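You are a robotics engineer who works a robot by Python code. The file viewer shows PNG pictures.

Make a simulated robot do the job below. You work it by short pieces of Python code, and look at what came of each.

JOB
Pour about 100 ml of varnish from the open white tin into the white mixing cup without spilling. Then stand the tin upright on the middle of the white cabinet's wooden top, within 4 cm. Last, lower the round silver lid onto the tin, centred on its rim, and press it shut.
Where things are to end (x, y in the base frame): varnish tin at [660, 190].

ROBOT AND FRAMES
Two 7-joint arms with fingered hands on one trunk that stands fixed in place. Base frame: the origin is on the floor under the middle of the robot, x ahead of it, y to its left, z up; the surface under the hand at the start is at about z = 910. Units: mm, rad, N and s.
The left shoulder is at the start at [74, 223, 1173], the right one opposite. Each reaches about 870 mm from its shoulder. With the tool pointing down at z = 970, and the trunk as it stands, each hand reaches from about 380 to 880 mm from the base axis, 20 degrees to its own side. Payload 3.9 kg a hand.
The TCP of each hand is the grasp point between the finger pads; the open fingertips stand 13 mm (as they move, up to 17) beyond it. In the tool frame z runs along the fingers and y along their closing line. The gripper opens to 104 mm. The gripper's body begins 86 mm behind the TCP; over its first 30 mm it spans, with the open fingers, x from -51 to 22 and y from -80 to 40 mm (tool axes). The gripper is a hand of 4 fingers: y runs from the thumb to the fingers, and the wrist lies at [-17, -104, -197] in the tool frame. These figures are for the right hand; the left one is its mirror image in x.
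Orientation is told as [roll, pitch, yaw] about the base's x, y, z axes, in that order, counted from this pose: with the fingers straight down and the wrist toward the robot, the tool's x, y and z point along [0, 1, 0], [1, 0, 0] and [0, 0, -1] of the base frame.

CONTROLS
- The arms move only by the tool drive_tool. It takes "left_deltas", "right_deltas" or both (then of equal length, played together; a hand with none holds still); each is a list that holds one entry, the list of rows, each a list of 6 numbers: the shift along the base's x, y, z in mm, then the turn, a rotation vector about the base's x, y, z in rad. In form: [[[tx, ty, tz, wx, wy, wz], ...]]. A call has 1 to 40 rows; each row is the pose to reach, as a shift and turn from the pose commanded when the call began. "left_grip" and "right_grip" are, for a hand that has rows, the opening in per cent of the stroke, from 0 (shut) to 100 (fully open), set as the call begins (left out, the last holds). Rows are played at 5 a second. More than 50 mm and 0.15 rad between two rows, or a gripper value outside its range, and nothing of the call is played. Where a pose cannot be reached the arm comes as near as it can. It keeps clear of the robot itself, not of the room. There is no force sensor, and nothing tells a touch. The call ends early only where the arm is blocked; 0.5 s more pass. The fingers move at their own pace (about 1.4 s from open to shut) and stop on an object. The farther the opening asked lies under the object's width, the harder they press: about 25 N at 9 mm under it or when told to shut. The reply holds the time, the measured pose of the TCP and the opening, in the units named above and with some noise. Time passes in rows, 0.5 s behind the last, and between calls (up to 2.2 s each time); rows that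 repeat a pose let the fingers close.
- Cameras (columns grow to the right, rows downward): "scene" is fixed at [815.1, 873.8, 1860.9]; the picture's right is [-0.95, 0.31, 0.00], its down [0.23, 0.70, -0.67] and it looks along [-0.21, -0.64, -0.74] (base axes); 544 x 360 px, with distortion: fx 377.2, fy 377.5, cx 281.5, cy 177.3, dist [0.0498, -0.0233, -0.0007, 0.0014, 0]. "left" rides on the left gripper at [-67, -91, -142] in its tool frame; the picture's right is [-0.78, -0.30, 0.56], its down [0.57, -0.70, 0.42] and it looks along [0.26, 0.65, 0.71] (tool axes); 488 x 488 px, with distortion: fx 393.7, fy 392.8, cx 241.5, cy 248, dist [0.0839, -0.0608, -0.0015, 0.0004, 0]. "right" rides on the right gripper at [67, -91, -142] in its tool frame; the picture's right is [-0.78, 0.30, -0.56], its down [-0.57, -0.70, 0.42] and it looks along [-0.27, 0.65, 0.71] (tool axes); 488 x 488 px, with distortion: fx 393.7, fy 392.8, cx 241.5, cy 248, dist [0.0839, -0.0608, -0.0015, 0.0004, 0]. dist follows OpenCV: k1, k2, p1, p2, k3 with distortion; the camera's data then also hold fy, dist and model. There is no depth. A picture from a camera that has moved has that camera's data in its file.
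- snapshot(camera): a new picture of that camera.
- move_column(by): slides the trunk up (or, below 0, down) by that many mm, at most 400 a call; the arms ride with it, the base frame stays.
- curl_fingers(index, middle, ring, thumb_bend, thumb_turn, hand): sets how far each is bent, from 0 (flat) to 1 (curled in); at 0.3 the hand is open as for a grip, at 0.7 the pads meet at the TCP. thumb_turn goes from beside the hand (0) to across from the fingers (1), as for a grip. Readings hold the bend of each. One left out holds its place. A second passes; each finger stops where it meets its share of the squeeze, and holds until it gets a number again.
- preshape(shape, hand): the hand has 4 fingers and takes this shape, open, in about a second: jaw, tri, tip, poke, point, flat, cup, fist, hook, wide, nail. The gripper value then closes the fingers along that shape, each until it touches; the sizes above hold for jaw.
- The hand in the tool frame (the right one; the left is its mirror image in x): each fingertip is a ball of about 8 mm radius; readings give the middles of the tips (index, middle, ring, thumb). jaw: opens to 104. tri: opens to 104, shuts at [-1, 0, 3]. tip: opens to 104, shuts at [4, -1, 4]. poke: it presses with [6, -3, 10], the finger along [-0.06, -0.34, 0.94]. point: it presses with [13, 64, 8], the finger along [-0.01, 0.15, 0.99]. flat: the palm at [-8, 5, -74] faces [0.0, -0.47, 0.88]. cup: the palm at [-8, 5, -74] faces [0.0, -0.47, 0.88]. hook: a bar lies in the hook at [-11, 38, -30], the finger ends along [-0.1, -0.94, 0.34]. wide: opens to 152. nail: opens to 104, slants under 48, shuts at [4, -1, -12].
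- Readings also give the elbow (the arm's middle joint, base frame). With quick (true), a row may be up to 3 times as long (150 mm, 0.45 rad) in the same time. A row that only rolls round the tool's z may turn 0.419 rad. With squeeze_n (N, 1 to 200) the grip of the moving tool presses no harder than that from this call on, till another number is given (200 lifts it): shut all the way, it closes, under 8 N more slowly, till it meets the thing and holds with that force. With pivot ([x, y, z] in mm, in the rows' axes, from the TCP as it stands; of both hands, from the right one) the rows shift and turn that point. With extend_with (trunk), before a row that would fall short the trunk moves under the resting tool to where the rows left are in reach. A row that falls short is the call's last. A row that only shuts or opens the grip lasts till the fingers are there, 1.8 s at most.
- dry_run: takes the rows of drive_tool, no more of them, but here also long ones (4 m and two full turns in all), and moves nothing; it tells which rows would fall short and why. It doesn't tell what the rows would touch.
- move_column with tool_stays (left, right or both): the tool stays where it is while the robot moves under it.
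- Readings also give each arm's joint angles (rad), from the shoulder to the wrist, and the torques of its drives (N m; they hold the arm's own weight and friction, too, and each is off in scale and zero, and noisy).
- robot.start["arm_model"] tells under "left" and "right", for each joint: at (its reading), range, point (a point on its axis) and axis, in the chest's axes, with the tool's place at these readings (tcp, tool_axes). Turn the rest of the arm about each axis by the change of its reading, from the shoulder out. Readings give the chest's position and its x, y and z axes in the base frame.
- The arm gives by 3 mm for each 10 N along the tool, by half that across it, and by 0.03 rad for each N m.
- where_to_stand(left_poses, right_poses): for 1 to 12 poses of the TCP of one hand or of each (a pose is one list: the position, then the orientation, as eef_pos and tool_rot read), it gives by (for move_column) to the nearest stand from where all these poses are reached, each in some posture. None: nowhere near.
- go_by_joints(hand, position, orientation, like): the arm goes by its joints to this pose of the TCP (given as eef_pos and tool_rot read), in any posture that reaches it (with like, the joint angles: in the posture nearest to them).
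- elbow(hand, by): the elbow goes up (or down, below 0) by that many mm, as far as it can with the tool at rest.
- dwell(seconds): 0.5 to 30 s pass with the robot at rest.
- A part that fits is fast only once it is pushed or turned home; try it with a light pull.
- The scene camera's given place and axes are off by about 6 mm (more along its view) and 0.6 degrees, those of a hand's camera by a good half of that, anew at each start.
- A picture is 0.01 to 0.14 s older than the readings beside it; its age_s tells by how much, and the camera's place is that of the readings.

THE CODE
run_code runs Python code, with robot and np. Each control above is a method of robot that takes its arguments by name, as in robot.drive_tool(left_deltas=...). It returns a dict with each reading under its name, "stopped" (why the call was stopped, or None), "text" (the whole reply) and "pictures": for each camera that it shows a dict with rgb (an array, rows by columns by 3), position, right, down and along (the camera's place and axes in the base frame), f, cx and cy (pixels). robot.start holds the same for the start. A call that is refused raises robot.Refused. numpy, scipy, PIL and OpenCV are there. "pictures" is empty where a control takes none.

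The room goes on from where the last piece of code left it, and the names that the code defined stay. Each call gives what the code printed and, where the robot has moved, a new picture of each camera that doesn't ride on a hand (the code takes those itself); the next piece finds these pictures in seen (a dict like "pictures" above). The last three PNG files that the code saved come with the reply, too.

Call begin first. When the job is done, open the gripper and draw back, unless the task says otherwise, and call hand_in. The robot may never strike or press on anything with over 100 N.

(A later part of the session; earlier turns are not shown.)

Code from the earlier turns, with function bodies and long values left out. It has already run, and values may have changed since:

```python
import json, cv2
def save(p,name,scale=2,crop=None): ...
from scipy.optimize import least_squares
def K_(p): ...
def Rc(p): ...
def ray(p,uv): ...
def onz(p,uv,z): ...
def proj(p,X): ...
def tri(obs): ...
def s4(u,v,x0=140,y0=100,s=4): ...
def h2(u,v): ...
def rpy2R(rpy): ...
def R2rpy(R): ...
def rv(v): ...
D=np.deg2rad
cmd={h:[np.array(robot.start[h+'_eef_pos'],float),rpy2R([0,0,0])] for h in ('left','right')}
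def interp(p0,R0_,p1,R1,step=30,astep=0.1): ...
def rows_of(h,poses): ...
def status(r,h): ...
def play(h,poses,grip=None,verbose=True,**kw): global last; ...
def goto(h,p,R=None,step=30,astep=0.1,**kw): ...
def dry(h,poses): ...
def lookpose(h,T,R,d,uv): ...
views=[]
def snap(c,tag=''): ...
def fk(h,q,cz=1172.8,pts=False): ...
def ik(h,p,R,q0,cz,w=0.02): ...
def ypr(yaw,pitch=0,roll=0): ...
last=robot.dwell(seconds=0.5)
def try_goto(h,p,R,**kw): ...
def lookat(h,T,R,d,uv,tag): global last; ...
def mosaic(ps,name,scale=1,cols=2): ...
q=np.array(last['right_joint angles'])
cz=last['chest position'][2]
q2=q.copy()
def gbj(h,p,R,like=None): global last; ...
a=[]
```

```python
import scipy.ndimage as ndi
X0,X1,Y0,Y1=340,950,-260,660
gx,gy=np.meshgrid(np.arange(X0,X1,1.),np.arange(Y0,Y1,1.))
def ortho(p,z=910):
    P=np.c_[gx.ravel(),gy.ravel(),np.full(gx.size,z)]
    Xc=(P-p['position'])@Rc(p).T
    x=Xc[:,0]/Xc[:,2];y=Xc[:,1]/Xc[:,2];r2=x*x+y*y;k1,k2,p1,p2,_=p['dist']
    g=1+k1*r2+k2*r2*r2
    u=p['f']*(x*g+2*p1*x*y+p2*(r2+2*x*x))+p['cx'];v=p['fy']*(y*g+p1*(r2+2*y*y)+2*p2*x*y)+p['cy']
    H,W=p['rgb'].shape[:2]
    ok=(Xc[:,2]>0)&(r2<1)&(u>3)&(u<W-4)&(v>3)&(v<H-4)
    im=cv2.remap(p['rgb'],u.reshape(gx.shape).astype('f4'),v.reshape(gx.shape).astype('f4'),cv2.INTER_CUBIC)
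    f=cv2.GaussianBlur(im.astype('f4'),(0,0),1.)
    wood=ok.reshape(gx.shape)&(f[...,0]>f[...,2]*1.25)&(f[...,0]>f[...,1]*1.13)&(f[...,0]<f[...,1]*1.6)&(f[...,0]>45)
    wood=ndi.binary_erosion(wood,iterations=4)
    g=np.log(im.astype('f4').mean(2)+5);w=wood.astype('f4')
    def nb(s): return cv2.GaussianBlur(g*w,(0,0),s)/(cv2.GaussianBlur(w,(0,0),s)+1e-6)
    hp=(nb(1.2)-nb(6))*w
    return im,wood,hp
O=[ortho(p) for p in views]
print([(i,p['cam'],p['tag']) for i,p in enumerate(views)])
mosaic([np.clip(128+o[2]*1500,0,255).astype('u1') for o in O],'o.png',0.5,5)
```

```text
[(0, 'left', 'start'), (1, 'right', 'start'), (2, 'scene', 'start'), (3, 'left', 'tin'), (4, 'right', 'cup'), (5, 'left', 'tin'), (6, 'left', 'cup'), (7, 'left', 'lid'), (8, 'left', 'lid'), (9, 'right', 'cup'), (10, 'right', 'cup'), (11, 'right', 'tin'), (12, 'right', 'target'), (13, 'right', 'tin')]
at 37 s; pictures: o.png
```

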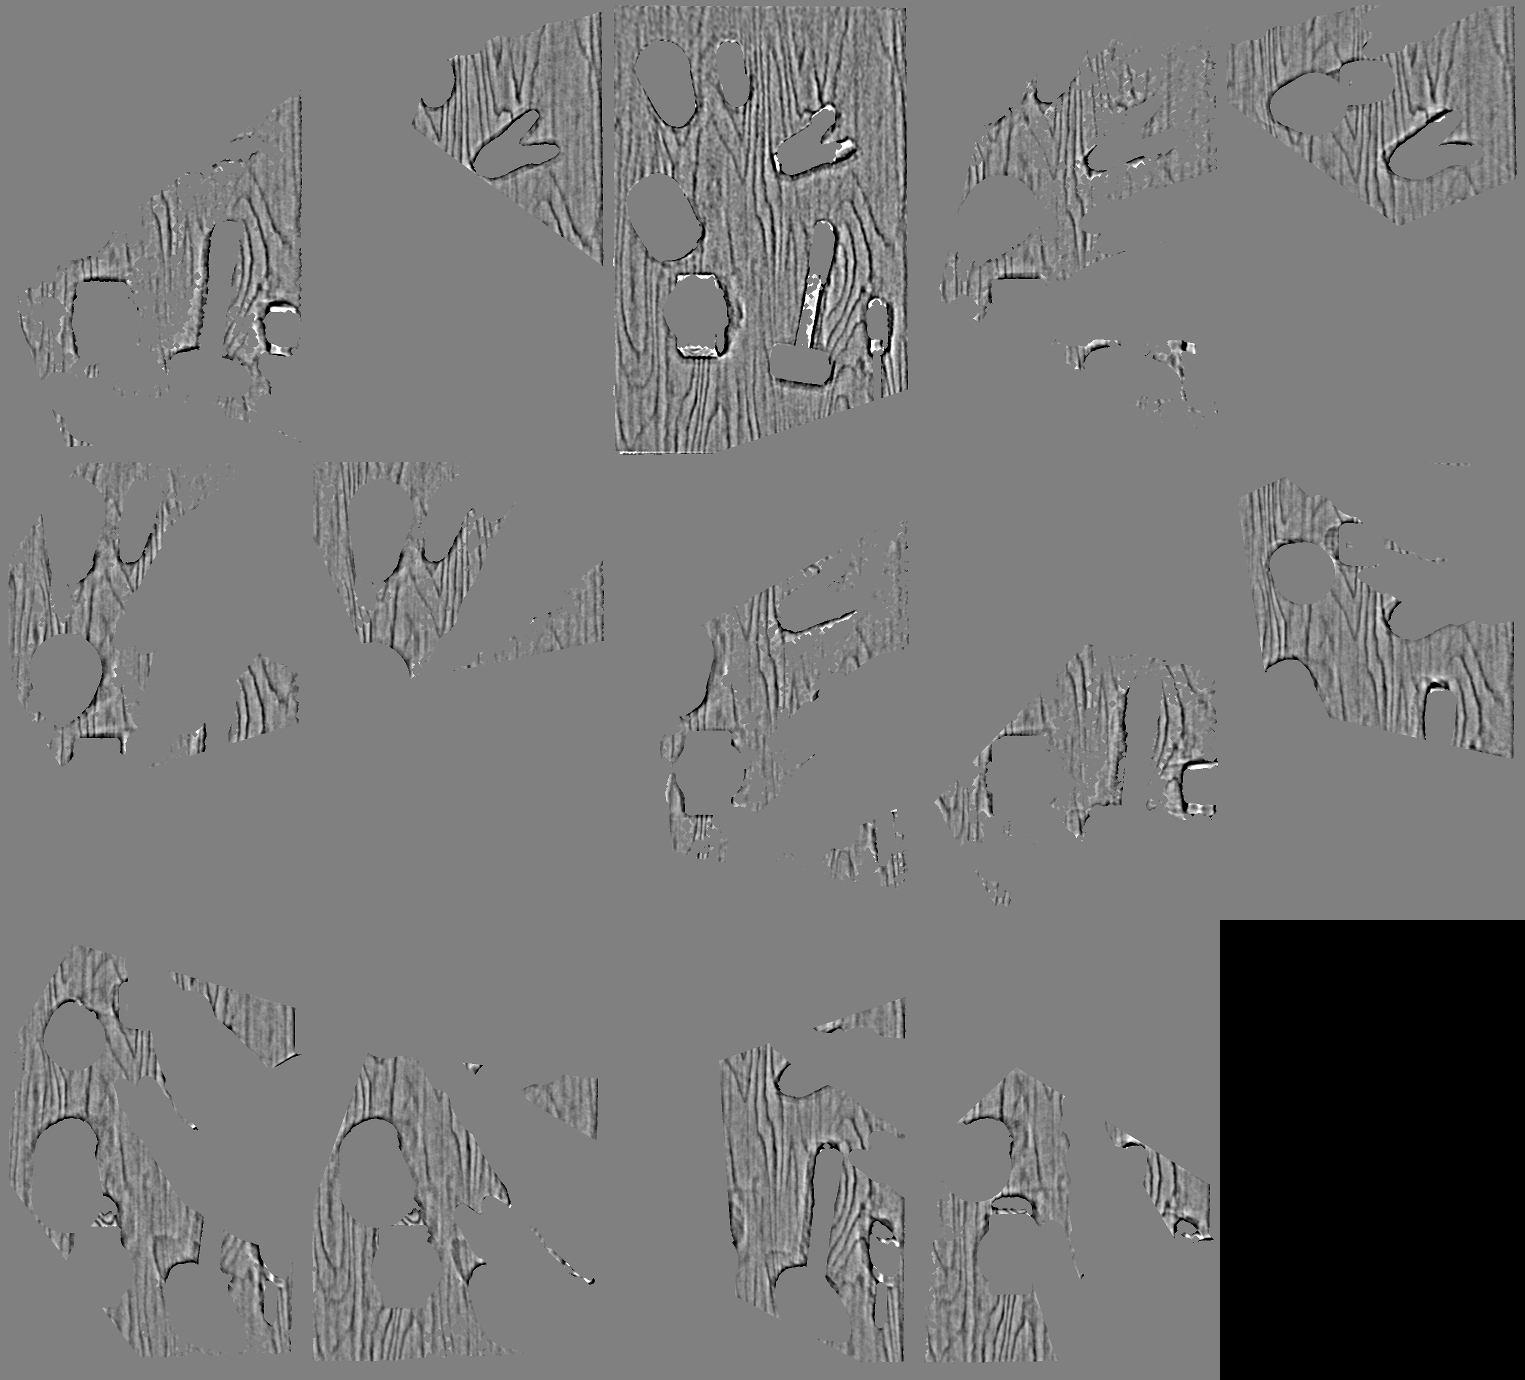

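```python
def ortho(p,z=910):
    P=np.c_[gx.ravel(),gy.ravel(),np.full(gx.size,z)]
    Xc=(P-p['position'])@Rc(p).T
    x=Xc[:,0]/Xc[:,2];y=Xc[:,1]/Xc[:,2];r2=x*x+y*y;k1,k2,p1,p2,_=p['dist']
    g=1+k1*r2+k2*r2*r2
    u=p['f']*(x*g+2*p1*x*y+p2*(r2+2*x*x))+p['cx'];v=p['fy']*(y*g+p1*(r2+2*y*y)+2*p2*x*y)+p['cy']
    H,W=p['rgb'].shape[:2]
    ok=(Xc[:,2]>0)&(r2<1)&(u>3)&(u<W-4)&(v>3)&(v<H-4)
    im=cv2.remap(p['rgb'],u.reshape(gx.shape).astype('f4'),v.reshape(gx.shape).astype('f4'),cv2.INTER_CUBIC)
    f=cv2.GaussianBlur(im.astype('f4'),(0,0),1.5)
    wood=ok.reshape(gx.shape)&(f[...,0]>f[...,2]*1.15)&(f[...,0]>f[...,1]*1.07)&(f[...,0]<f[...,1]*1.6)&(f[...,0]>45)
    wood=ndi.binary_erosion(wood,iterations=7)
    for (a,b,c,d) in ((465,590,285,465),(715,800,190,470),(835,905,330,470)): wood[c-Y0:d-Y0,a-X0:b-X0]=False
    g=np.log(im.astype('f4').mean(2)+5);w=wood.astype('f4')
    def nb(s): return cv2.GaussianBlur(g*w,(0,0),s)/(cv2.GaussianBlur(w,(0,0),s)+1e-6)
    hp=(nb(1.0)-nb(4))*w
    return im,wood,hp
def match(pa,Oa,pb,Ob,z,S=16,hw=24,thr=0.72):
    out=[]
    m=ndi.minimum_filter((Oa[1]&Ob[1]).astype('u1'),size=2*hw-6)
    for y in range(hw+S,gx.shape[0]-hw-S,24):
        for x in range(hw+S,gx.shape[1]-hw-S,24):
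            if not m[y,x]: continue
            t=Oa[2][y-hw:y+hw+1,x-hw:x+hw+1];s=Ob[2][y-hw-S:y+hw+S+1,x-hw-S:x+hw+S+1]
            c=cv2.matchTemplate(s,t,cv2.TM_CCOEFF_NORMED);j,i=np.unravel_index(c.argmax(),c.shape)
            if c[j,i]<thr or min(i,j)<1 or max(i,j)>2*S-1: continue
            H=-np.array([[c[j,i+1]+c[j,i-1]-2*c[j,i],(c[j+1,i+1]+c[j-1,i-1]-c[j+1,i-1]-c[j-1,i+1])/4],[0,c[j+1,i]+c[j-1,i]-2*c[j,i]]]);H[1,0]=H[0,1]
            ev,V=np.linalg.eigh(H)
            if ev[0]<0.002: continue
            dd=np.linalg.solve(H,[(c[j,i+1]-c[j,i-1])/2,(c[j+1,i]-c[j-1,i])/2])
            if np.abs(dd).max()>1.5: continue
            W=np.diag(np.sqrt(np.minimum(ev/0.06,1)))@V.T
            out.append((proj(pa,[x+X0,y+Y0,z]),proj(pb,[x+X0+i-S+dd[0],y+Y0+j-S+dd[1],z]),W))
    return out
def corr(p,m,e=None):
    # m: mount correction in camera axes (t, rotvec); e: per view world correction
    q=dict(p);Rm=Rc(p);pos=np.array(p['position'],float)+Rm.T@m[:3];Rn=rv(m[3:]).T@Rm
    if e is not None: pos=pos+e[:3];Rn=Rn@rv(e[3:]).T
    q['position']=pos;q['right'],q['down'],q['along']=Rn;return q
MC={c:np.zeros(6) for c in ('left','right','scene')};ZT=910.;EV=np.zeros((len(views),6))
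def solve_ba(S):
    global MC,ZT,EV
    n=len(views)
    if len(EV)<n: EV=np.vstack([EV,np.zeros((n-len(EV),6))])
    cv=[corr(p,MC[p['cam']],EV[i]) for i,p in enumerate(views)]
    O=[ortho(p,ZT) for p in cv];M=[]
    for i in range(n):
        for j in range(i+1,n):
            o=match(cv[i],O[i],cv[j],O[j],ZT,S)
            if len(o)>=2:
                na=ray(views[i],[x[0] for x in o])@Rc(views[i]).T;nb=ray(views[j],[x[1] for x in o])@Rc(views[j]).T
                M.append((i,j,na,nb,np.array([x[2] for x in o])))
    print('matches',sum(len(m[2]) for m in M),len(M))
    sm=np.array([3,3,3,.006,.006,.006]);ss=np.array([6,6,9,.01,.01,.01]);se=np.array([.6,.6,.6,.0015,.0015,.0015])
    def unp(x): return {'left':x[:6]*sm,'right':x[6:12]*sm,'scene':x[12:18]*ss},910+x[18]*5,x[19:].reshape(n,6)*se
    def f(x,raw=False):
        mc,z,ev=unp(x);C=[corr(p,mc[p['cam']],ev[i]) for i,p in enumerate(views)]
        C=[(c['position'],np.array([c['right'],c['down'],c['along']])) for c in C];r=[]
        for i,j,na,nb,W in M:
            da=na@C[i][1];db=nb@C[j][1]
            A=C[i][0]+da*((z-C[i][0][2])/da[:,2])[:,None];B=C[j][0]+db*((z-C[j][0][2])/db[:,2])[:,None]
            r.append(np.einsum('nij,nj->ni',W,(A-B)[:,:2]).ravel())
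        r=np.concatenate(r)
        if raw: return r
        r=r/0.5; r=np.sign(r)*np.sqrt(np.log1p(r*r))*0.6
        return np.r_[r,x]
    x0=np.r_[MC['left']/sm,MC['right']/sm,MC['scene']/ss,(ZT-910)/5,(EV/se).ravel()]
    print('before',np.median(np.abs(f(x0,True))))
    s=least_squares(f,x0,max_nfev=25)
    MC,ZT,EV=unp(s.x);print('after',np.median(np.abs(f(s.x,True))),'ZT',ZT)
    C=np.sqrt(np.diag(np.linalg.inv(s.jac.T@s.jac)));smc,sz,_=unp(C)
    for c in MC: print(c,MC[c][:3],np.rad2deg(MC[c][3:]),'+-',smc[c][:3],np.rad2deg(smc[c][3:]))
    print(sz-910,'ev rms',np.sqrt((EV[:,:3]**2).mean(0)),np.sqrt((EV[:,3:]**2).mean(0))*1000)
import time;t0=time.time()
solve_ba(18);print(time.time()-t0);solve_ba(6)
```

```text
matches 1906 83
before 2.3754195534530655
after 0.10233402954488781 ZT 910.7535784230269
left [-2.21  3.94 -3.06] [-0.1   0.25 -0.04] +- [0.83 0.78 1.04] [0.06 0.06 0.07]
right [ 0.43 -0.73 -1.43] [ 0.14  0.42 -0.23] +- [0.78 0.7  1.02] [0.06 0.06 0.07]
scene [ 6.96 -1.87 -0.28] [-0.02 -0.67  0.17] +- [1.67 1.6  2.03] [0.1  0.11 0.11]
1.5068055416952575 ev rms [0.4  0.26 0.22] [0.75 0.94 0.59]
12.726999521255493
matches 2009 83
before 0.0917132175719449
after 0.0806918920020449 ZT 910.7494721206862
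left [-2.41  3.75 -2.98] [-0.12  0.27 -0.03] +- [0.81 0.76 1.02] [0.06 0.06 0.07]
right [ 0.26 -0.65 -1.41] [ 0.15  0.44 -0.22] +- [0.77 0.69 1.01] [0.06 0.06 0.07]
scene [ 6.59 -1.61 -0.23] [-0.01 -0.66  0.16] +- [1.62 1.56 1.97] [0.1  0.11 0.11]
1.489178414907883 ev rms [0.44 0.3  0.23] [0.78 1.   0.59]
at 37 s; pictures: none, as the robot has not moved
```

```python
def CV(i):
    p=views[i] if isinstance(i,(int,np.integer)) else i
    k=[n for n,v in enumerate(views) if v is p]
    return corr(p,MC[p['cam']],EV[k[0]] if k and k[0]<len(EV) else None)
def circ(c,r,n=(0,0,1),th=None):
    if th is None: th=np.linspace(0,2*np.pi,120,endpoint=False)
    n=np.array(n,float);n/=np.linalg.norm(n);a=np.array([1,0,0.])-n*n[0];a/=np.linalg.norm(a);b=np.cross(n,a)
    return np.array(c)+r*(np.outer(np.cos(th),a)+np.outer(np.sin(th),b))
def overlay(p,curves,center,half=90,scale=4,gain=1.4,dots=None):
    uv=proj(p,center);x0=int(uv[0]-half);y0=int(uv[1]-half)
    M=np.array([[scale,0,-x0*scale+(scale-1)/2],[0,scale,-y0*scale+(scale-1)/2]],float)
    im=cv2.warpAffine(p['rgb'],M,(int(2*half*scale),int(2*half*scale)),flags=cv2.INTER_CUBIC)
    im=np.clip(255*(im/255.*gain)**0.85,0,255).astype('u1')
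    cols=[(255,0,0),(0,255,0),(0,200,255),(255,255,0),(255,0,255),(255,128,0)]
    for k,c in enumerate(curves):
        for u in proj(p,c).reshape(-1,2):
            w=M@np.r_[u,1]
            if np.all(np.abs(w)<5000): cv2.circle(im,(int(round(w[0])),int(round(w[1]))),1,cols[k%6],-1)
    return im
def edges(p,c,r,n=(0,0,1),S=4,sign=0,th=None,minr=0.02):
    P=circ(c,r,n,th);P2=circ(c,r+0.5,n,th);u=proj(p,P)
    if th is None: th=np.linspace(0,2*np.pi,120,endpoint=False)
    t=proj(p,circ(c,r,n,th+0.01))-u;nn=np.c_[t[:,1],-t[:,0]];nn/=np.linalg.norm(nn,axis=1)[:,None]
    nn*=np.sign(((proj(p,P2)-u)*nn).sum(1))[:,None]
    s=np.arange(-S,S+.01,.25);f=np.log(p['rgb'].astype('f4')+12);H,W=f.shape[:2]
    pts=u[:,None,:]+nn[:,None,:]*s[None,:,None];tt=np.c_[-nn[:,1],nn[:,0]]
    def sm(q): return sum(cv2.remap(f,(q[...,0]+k*tt[:,0,None]).astype('f4'),(q[...,1]+k*tt[:,1,None]).astype('f4'),cv2.INTER_CUBIC) for k in(-1,0,1))/3
    g=sm(pts+nn[:,None,:]*.6)-sm(pts-nn[:,None,:]*.6)
    if sign==0: G=np.linalg.norm(g,axis=2)
    elif sign=='wood': G=g[...,0]-g[...,2]
    else: G=sign*g.mean(2)
    k=G.argmax(1);ok=(k>0)&(k<len(s)-1)&(G.max(1)>minr)&(u[:,0]>6)&(u[:,0]<W-6)&(u[:,1]>6)&(u[:,1]<H-6)
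    return pts[np.arange(len(u)),k][ok]
def fitc(ps,c,r,Ss=(8,4,2.5),sign=0,fixr=False,fixz=False,n=(0,0,1),freen=False,ths=None,minr=0.02,verbose=True):
    x=np.r_[c,r,n[0]/n[2],n[1]/n[2]].astype(float)
    free=[0,1]+([] if fixz else [2])+([] if fixr else [3])+([4,5] if freen else [])
    for S in Ss:
        E=[(p,ray(p,e)) for p,e in ((p,edges(p,x[:3],x[3],(x[4],x[5],1),S,sign,None if ths is None else ths[i],minr)) for i,p in enumerate(ps)) if len(e)>2]
        def f(y):
            xx=x.copy();xx[free]=y;nn=np.array([xx[4],xx[5],1]);out=[]
            for p,d in E:
                o=p['position'];Q=o+d*(((xx[:3]-o)@nn)/(d@nn))[:,None]
                out.append(np.linalg.norm(Q-xx[:3],axis=1)-xx[3])
            return np.concatenate(out)
        s=least_squares(f,x[free],loss='cauchy',f_scale=max(0.4,S/6));x[free]=s.x
    if verbose: print('circle',x[:4],'tilt deg',np.rad2deg(np.arctan(x[4:])),'n',len(s.fun),'mad',round(float(np.median(np.abs(s.fun))),2))
    return x
print(tri([(CV(3),h2(775,458)),(CV(11),((784-634)/1.3,265/1.3)),(CV(13),((776-634)/1.3,(940-634)/1.3))]))
print(tri([(CV(4),h2(245,490)),(CV(10),(171/1.3,338/1.3)),(CV(6),((1088-634)/1.3,220/1.3))]))
print(tri([(CV(0),h2(716,690)),(CV(7),(473/1.3,(972-634)/1.3)),(CV(11),((867-634)/1.3,191/1.3))]))
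```

```text
(array([466.4 , 202.07, 976.55]), [np.float64(1.2627255532385457), np.float64(1.2188233670093758), np.float64(1.892465574795587)])
(array([480.41, -49.9 , 980.98]), [np.float64(2.344708523095123), np.float64(2.004691552671789), np.float64(1.0389482097530502)])
(array([526.51, 379.5 , 947.94]), [np.float64(1.3830431644922612), np.float64(2.803320175507848), np.float64(1.364758553853071)])
at 37 s; pictures: none, as the robot has not moved
```

```python
tv=[CV(i) for i in (3,5,10,11,13)]
tin=fitc(tv,[467,202,980],55)
cv_=[CV(i) for i in (4,5,6,9,10)]
cup=fitc(cv_,[481,-49,984],44)
lv=[CV(i) for i in (0,7,8,10,11)]
lid=fitc(lv,[526,379,948],54,sign='wood')
mosaic([overlay(p,[circ(tin[:3],tin[3]),circ([tin[0],tin[1],ZT],tin[3]-1)],tin[:3]-[0,0,25],100,3) for p in tv+[CV(7)]],'a.png',1,3)
mosaic([overlay(p,[circ(cup[:3],cup[3]),circ([cup[0],cup[1],ZT],35)],cup[:3]-[0,0,25],75,4) for p in cv_+[CV(2)]],'b.png',1,3)
mosaic([overlay(p,[circ(lid[:3],lid[3])],lid[:3],75,4) for p in lv+[CV(13)]],'c.png',1,3)
```

```text
circle [469.56 203.26 985.93  49.49] tilt deg [0. 0.] n 567 mad 0.2
circle [482.22 -48.93 987.38  43.84] tilt deg [0. 0.] n 532 mad 0.37
circle [529.39 379.79 951.89  56.19] tilt deg [0. 0.] n 565 mad 0.35
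at 37 s; pictures: a.png, b.png, c.png
```

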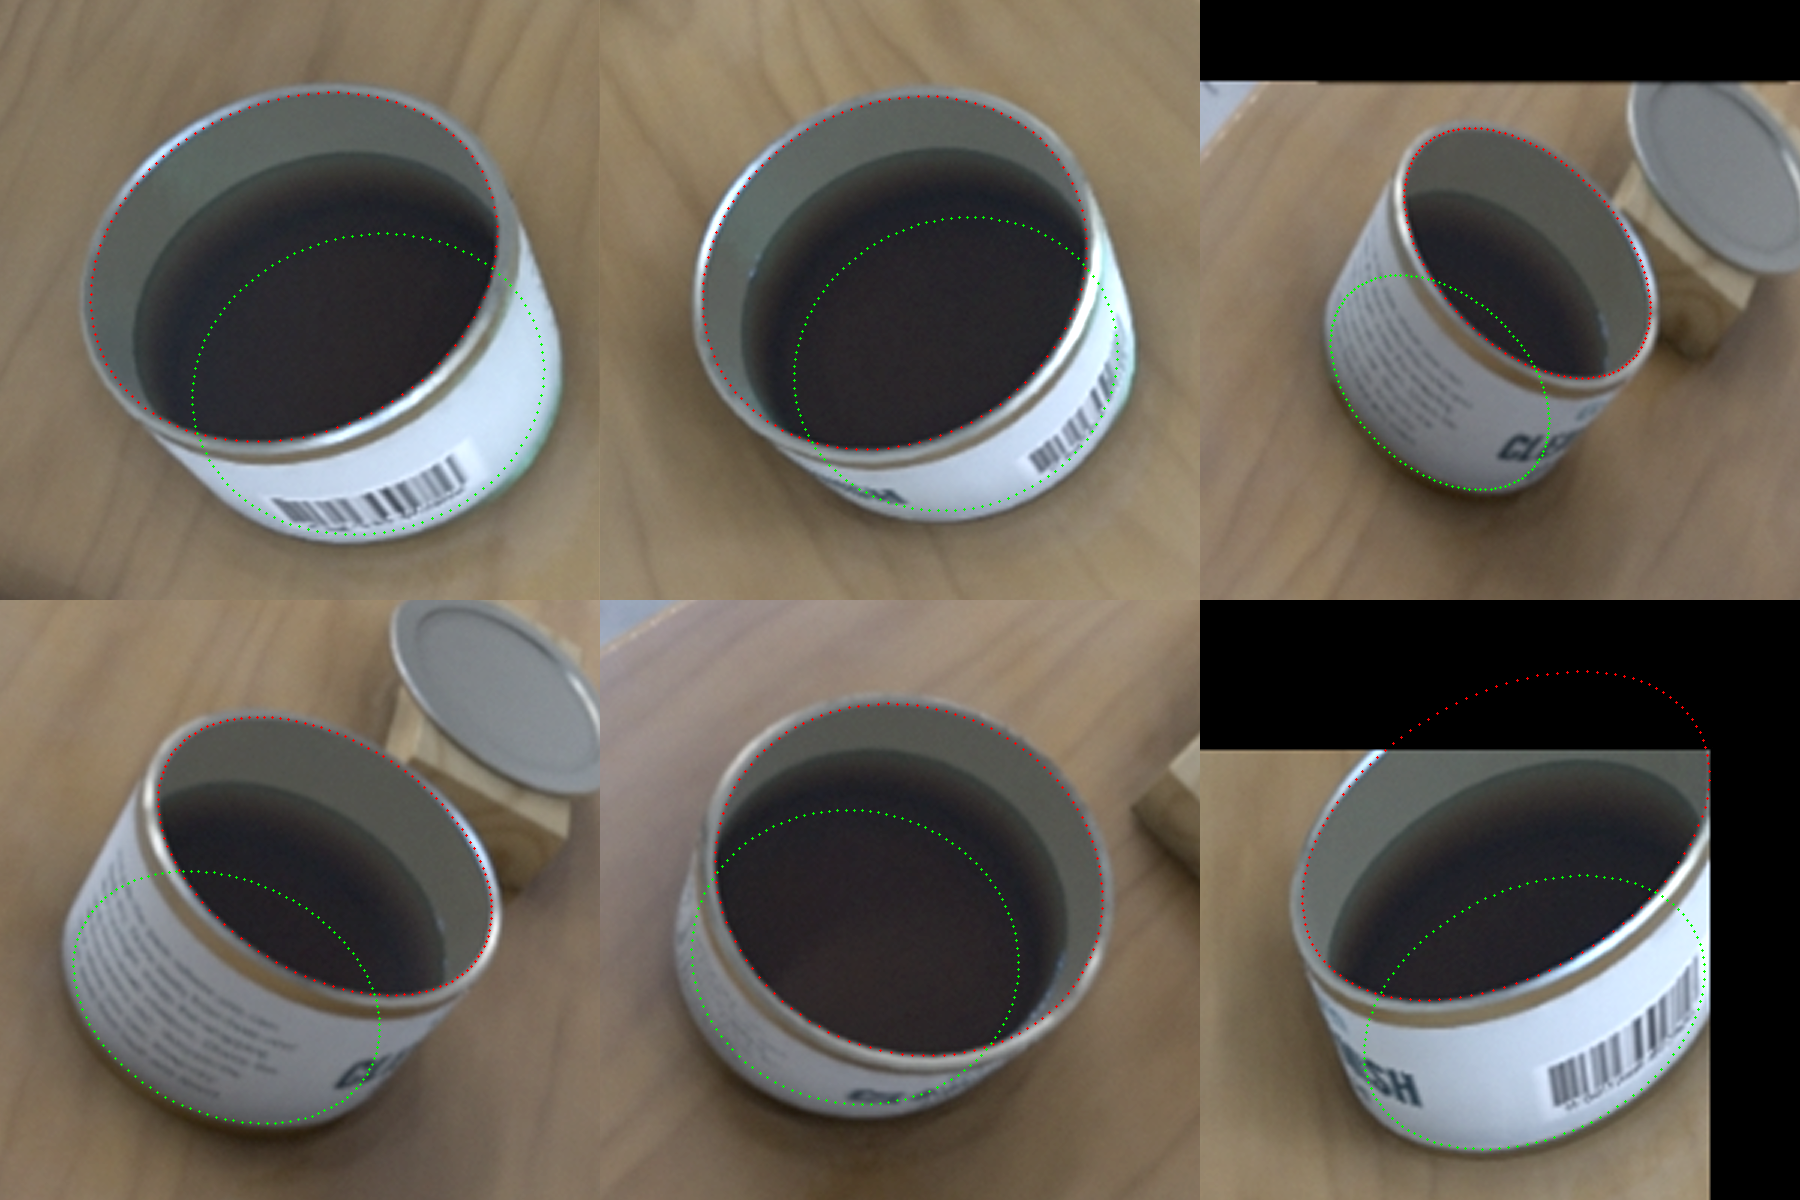

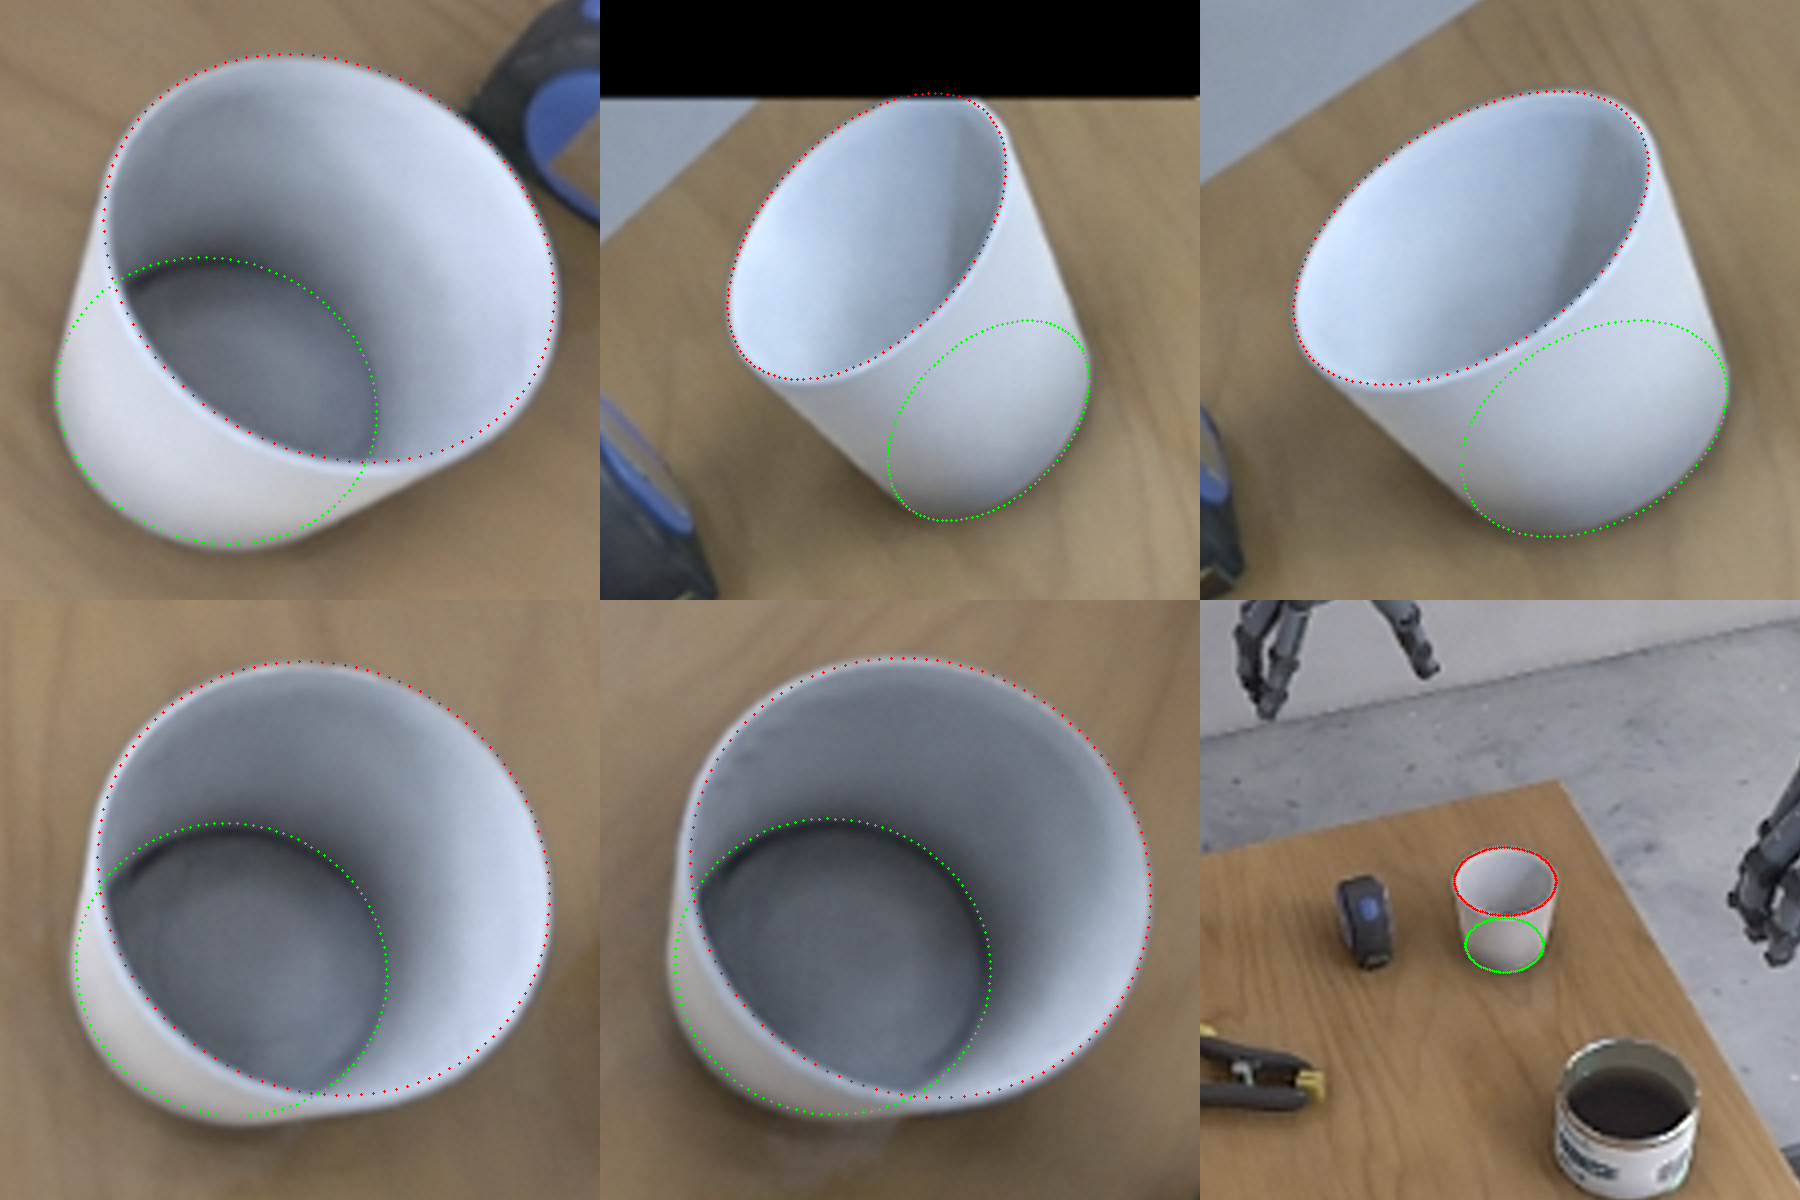

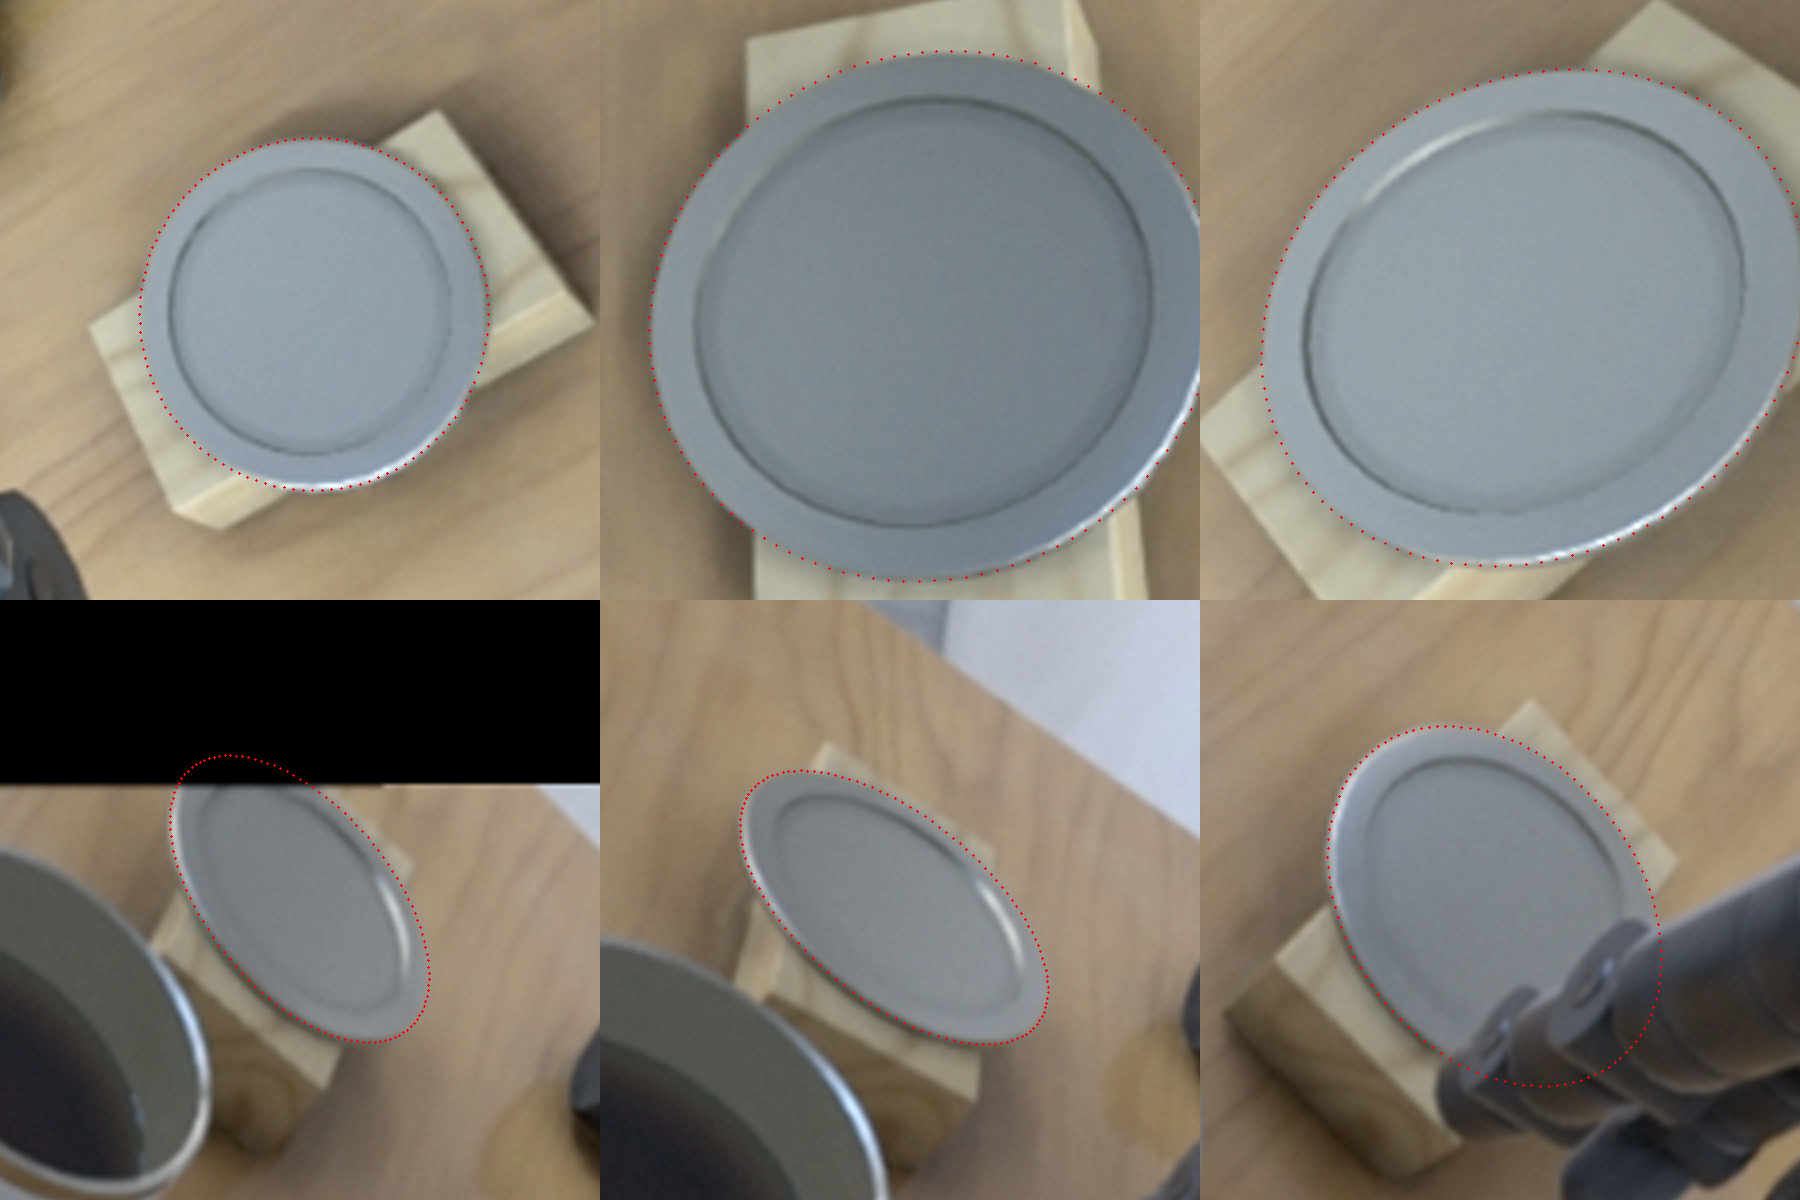

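```python
def far_th(p,c,half=70):
    v=np.array(c[:2])-p['position'][:2];a=np.arctan2(v[1],v[0]);return a+np.linspace(-D(half),D(half),60)
tv2=tv+[CV(7)]
for z in (955,960):
    liq=fitc(tv,[tin[0],tin[1],z],50,Ss=(6,3,2),sign=1,ths=[far_th(p,tin,85) for p in tv])
rimo=fitc(tv,[tin[0],tin[1],986],53,Ss=(2.5,2),sign='wood',ths=[far_th(p,tin,90) for p in tv])
cupo=fitc(cv_,[cup[0],cup[1],987],45,Ss=(2.5,2),sign='wood',ths=[far_th(p,cup,90) for p in cv_])
cupi=fitc(cv_,[cup[0],cup[1],987],42.5,Ss=(2,1.5),sign=1,ths=[far_th(p,cup,70)+np.pi for p in cv_])
cb=[CV(4),CV(9),CV(10)]
cupb=fitc(cb,[cup[0],cup[1],914],34,Ss=(3,2),sign=1,ths=[far_th(p,cup,90) for p in cb],minr=0.005)
cupbo=fitc(cv_,[cup[0],cup[1],911],36,Ss=(3,2),sign='wood',fixz=True,ths=[far_th(p,cup,70)+np.pi for p in cv_])
tinbo=fitc(tv2,[tin[0],tin[1],915],52,Ss=(4,2),sign='wood',ths=[far_th(p,tin,70)+np.pi for p in tv2])
mosaic([overlay(p,[circ(liq[:3],liq[3]),circ(rimo[:3],rimo[3]),circ(tinbo[:3],tinbo[3])],tin[:3]-[0,0,25],100,3) for p in tv2],'a.png',1,3)
mosaic([overlay(p,[circ(cupi[:3],cupi[3]),circ(cupb[:3],cupb[3])],cup[:3]-[0,0,25],75,4) for p in cb],'b.png',1,3)
```

```text
circle [469.59 203.09 956.37  49.44] tilt deg [0. 0.] n 295 mad 0.01
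circle [469.6  203.09 956.36  49.45] tilt deg [0. 0.] n 295 mad 0.02
circle [469.89 203.19 986.26  52.9 ] tilt deg [0. 0.] n 300 mad 0.26
circle [481.99 -49.88 986.29  45.49] tilt deg [0. 0.] n 276 mad 0.2
circle [481.65 -49.43 986.17  42.68] tilt deg [0. 0.] n 285 mad 0.16
circle [482.09 -49.76 915.37  33.63] tilt deg [0. 0.] n 175 mad 0.23
circle [481.49 -50.2  911.    35.85] tilt deg [0. 0.] n 288 mad 0.21
circle [469.72 203.07 917.38  53.88] tilt deg [0. 0.] n 347 mad 0.22
at 37 s; pictures: a.png, b.png
```

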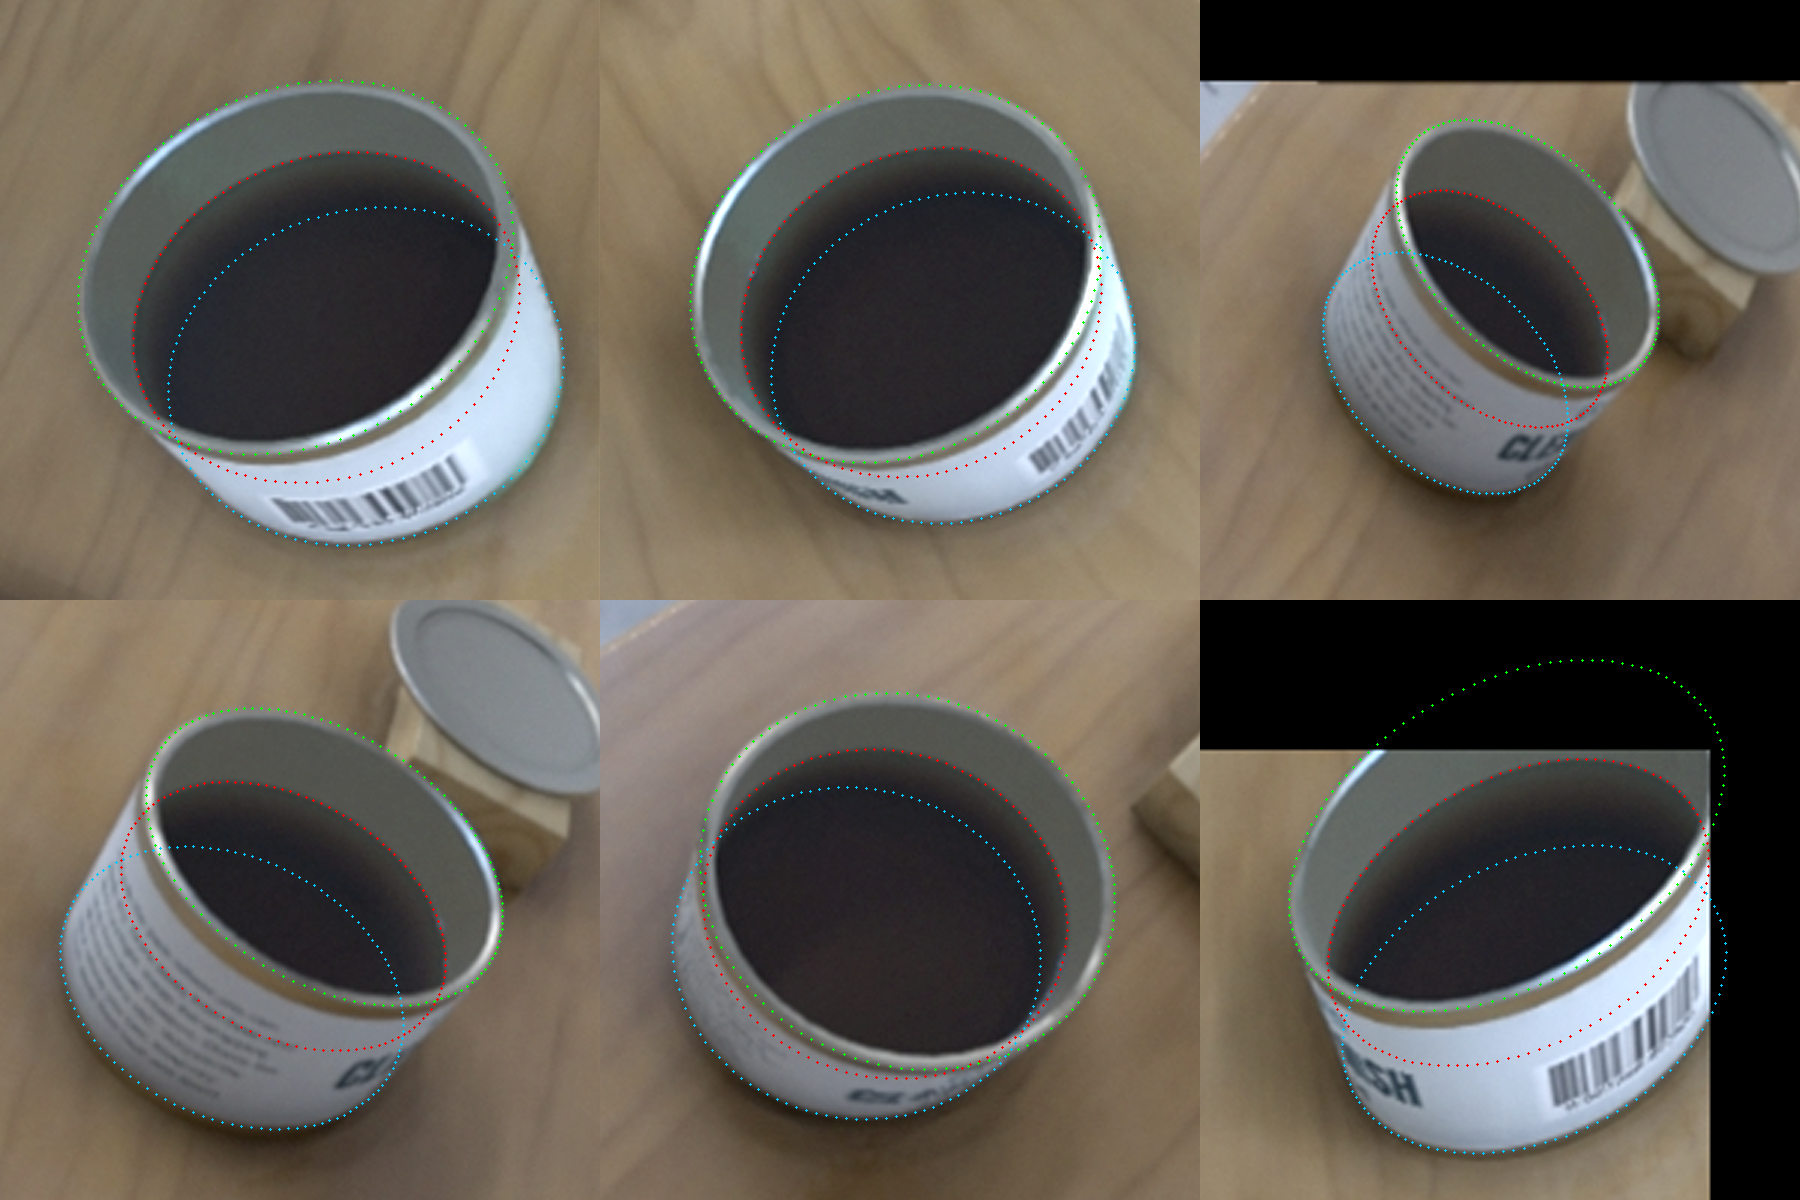

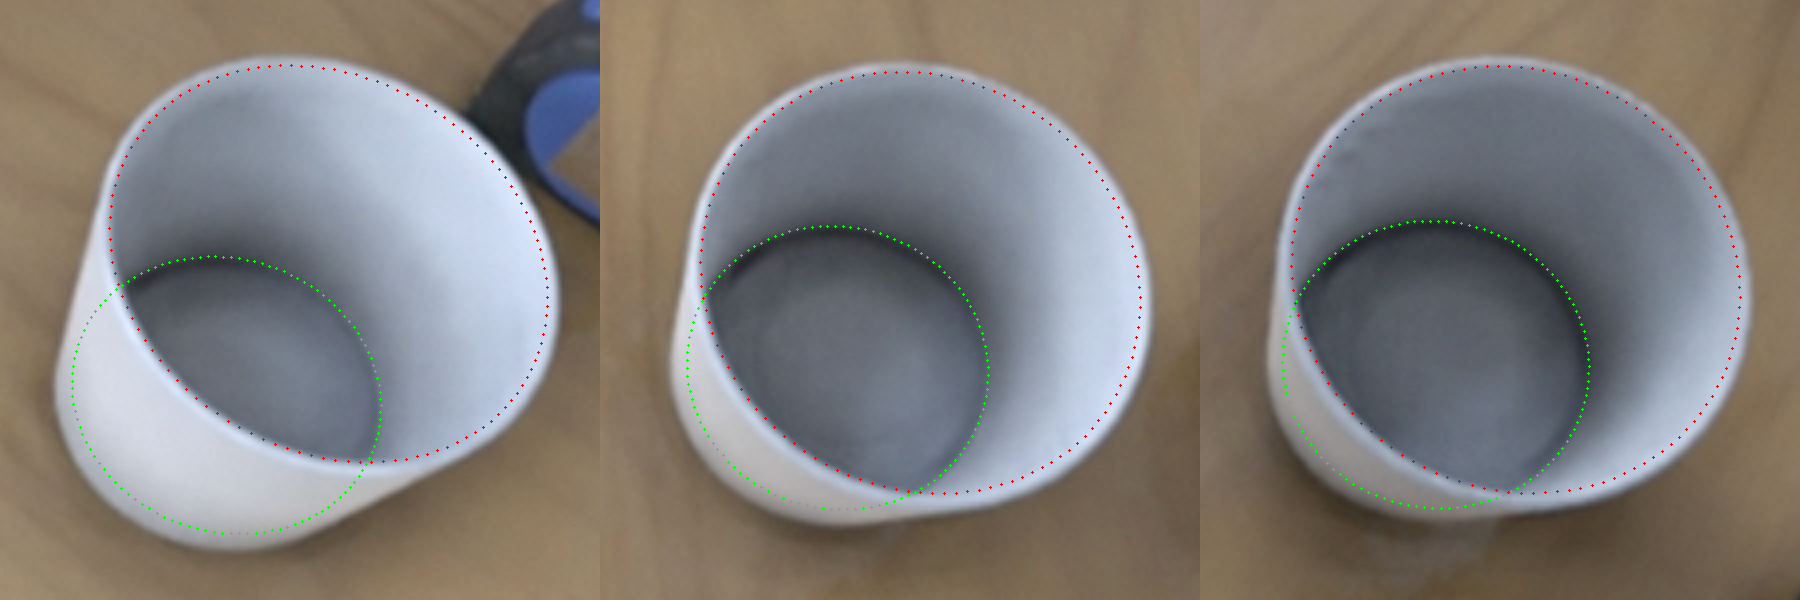

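```python
LIQ0=liq.copy()
try_goto('right',[560,-40,1200],ypr(70,-20))
try_goto('left',[560,330,1130],ypr(0))
last=robot.preshape(shape='wide',hand='left'); print(last['text'])
R=ypr(80,-40);p=lookpose('right',[545,330,1180],R,380,(150,200));print(p)
try_goto('right',p,R)
ims=[snap('right','hand')];tips={}
for g in (80,72,66):
    r=play('left',[tuple(cmd['left'])]*3,grip=g); print(g,r['left_fingertips'],r['left_bend']);ims.append(snap('right','hand'))
views=views[:14]
mosaic([np.clip(i['rgb']*1.5,0,255).astype('u1') for i in ims],'a.png',1.8)
```

```text
right t 38.7 pos [ 558.8  -40.2 1201.1] rot [-0.001, -0.346, 1.222] open 103.7 err [-1.2 -0.2  1.1] rerr [-0.003, 0.0, -0.0] stopped None
left t 40.1 pos [ 558.6  327.6 1130.4] rot [0.001, -0.002, -0.006] open 103.6 err [-1.4 -2.4  0.4] rerr [0.001, -0.002, -0.006] stopped None
t: 41.0
left_eef_pos: [559.1, 326.8, 1129.8]
left_tool_rot: [0.001, -0.002, -0.006]
left_opening: 149.8
left_shape: wide
left_bend: [0.16, 0.18, 0.14, 0.0, 0.96]
left_fingertips: [[-14.1, 80.9, -13.7], [10.8, 80.7, -11.2], [37.4, 81.2, -14.0], [-1.0, -83.6, -14.8]]
left_joint angles: [0.267, 1.309, -0.225, 2.155, 0.962, -1.243, 0.74]
left_joint torques: [8.54, 10.5, 6.49, 1.85, -1.78, 0.37, 0.18]
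left_elbow: [147.7, 496.8, 1251.6]
right_eef_pos: [560.6, -39.4, 1199.3]
right_tool_rot: [-0.001, -0.346, 1.222]
right_opening: 103.7
right_shape: jaw
right_bend: [0.3, 0.3, 0.3, 0.3, 0.98]
right_fingertips: [[11.5, 58.1, 2.7], [-10.3, 60.6, 3.8], [-34.4, 59.8, -0.1], [-0.1, -59.7, 0.9]]
right_joint angles: [0.935, 1.122, -0.714, 2.037, 1.714, -0.836, -0.253]
right_joint torques: [14.5, 5.46, 11.14, 0.81, -0.53, 0.8, 0.15]
right_elbow: [270.1, -441.0, 1287.6]
trunk travel left (down, up): [-775.0, 165.0]
chest position: [-0.3, -1.7, 1319.6]
chest axes: [[1.0, 0.0, -0.0004], [0.0, 1.0, 0.0001], [0.0004, -0.0001, 1.0]]
[ 568.76  109.21 1195.1 ]
right t 42.5 pos [ 568.2  109.8 1196.9] rot [0.0, -0.694, 1.393] open 103.7 err [-0.56  0.59  1.8 ] rerr [-0.004, 0.001, -0.003] stopped None
left t 44.0 pos [ 559.   326.9 1129.8] rot [0.0, -0.003, -0.006] open 123.6 err [-1.  -3.1 -0.2] rerr [-0.0, -0.003, -0.006] stopped None
80 [[-12.8, 67.2, -3.4], [11.0, 68.3, -0.7], [36.5, 69.2, -3.7], [0.0, -69.2, -3.4]] [0.26, 0.25, 0.24, 0.01, 0.97]
left t 45.2 pos [ 559.   326.8 1129.8] rot [0.0, -0.003, -0.006] open 107.7 err [-1.  -3.2 -0.2] rerr [-0.0, -0.003, -0.006] stopped None
72 [[-13.0, 60.9, 1.1], [11.0, 62.9, 3.1], [34.9, 63.3, -0.9], [0.0, -62.9, 0.2]] [0.3, 0.29, 0.28, 0.25, 0.97]
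left t 47.0 pos [ 559.   326.8 1129.8] rot [0.0, -0.003, -0.006] open 97.8 err [-1.  -3.2 -0.2] rerr [-0.0, -0.003, -0.006] stopped None
66 [[-11.5, 54.3, 4.3], [10.7, 58.6, 4.1], [35.2, 58.5, 0.3], [-0.1, -59.0, 1.9]] [0.32, 0.32, 0.31, 0.32, 0.98]
at 47 s; pictures: scene, a.png
```

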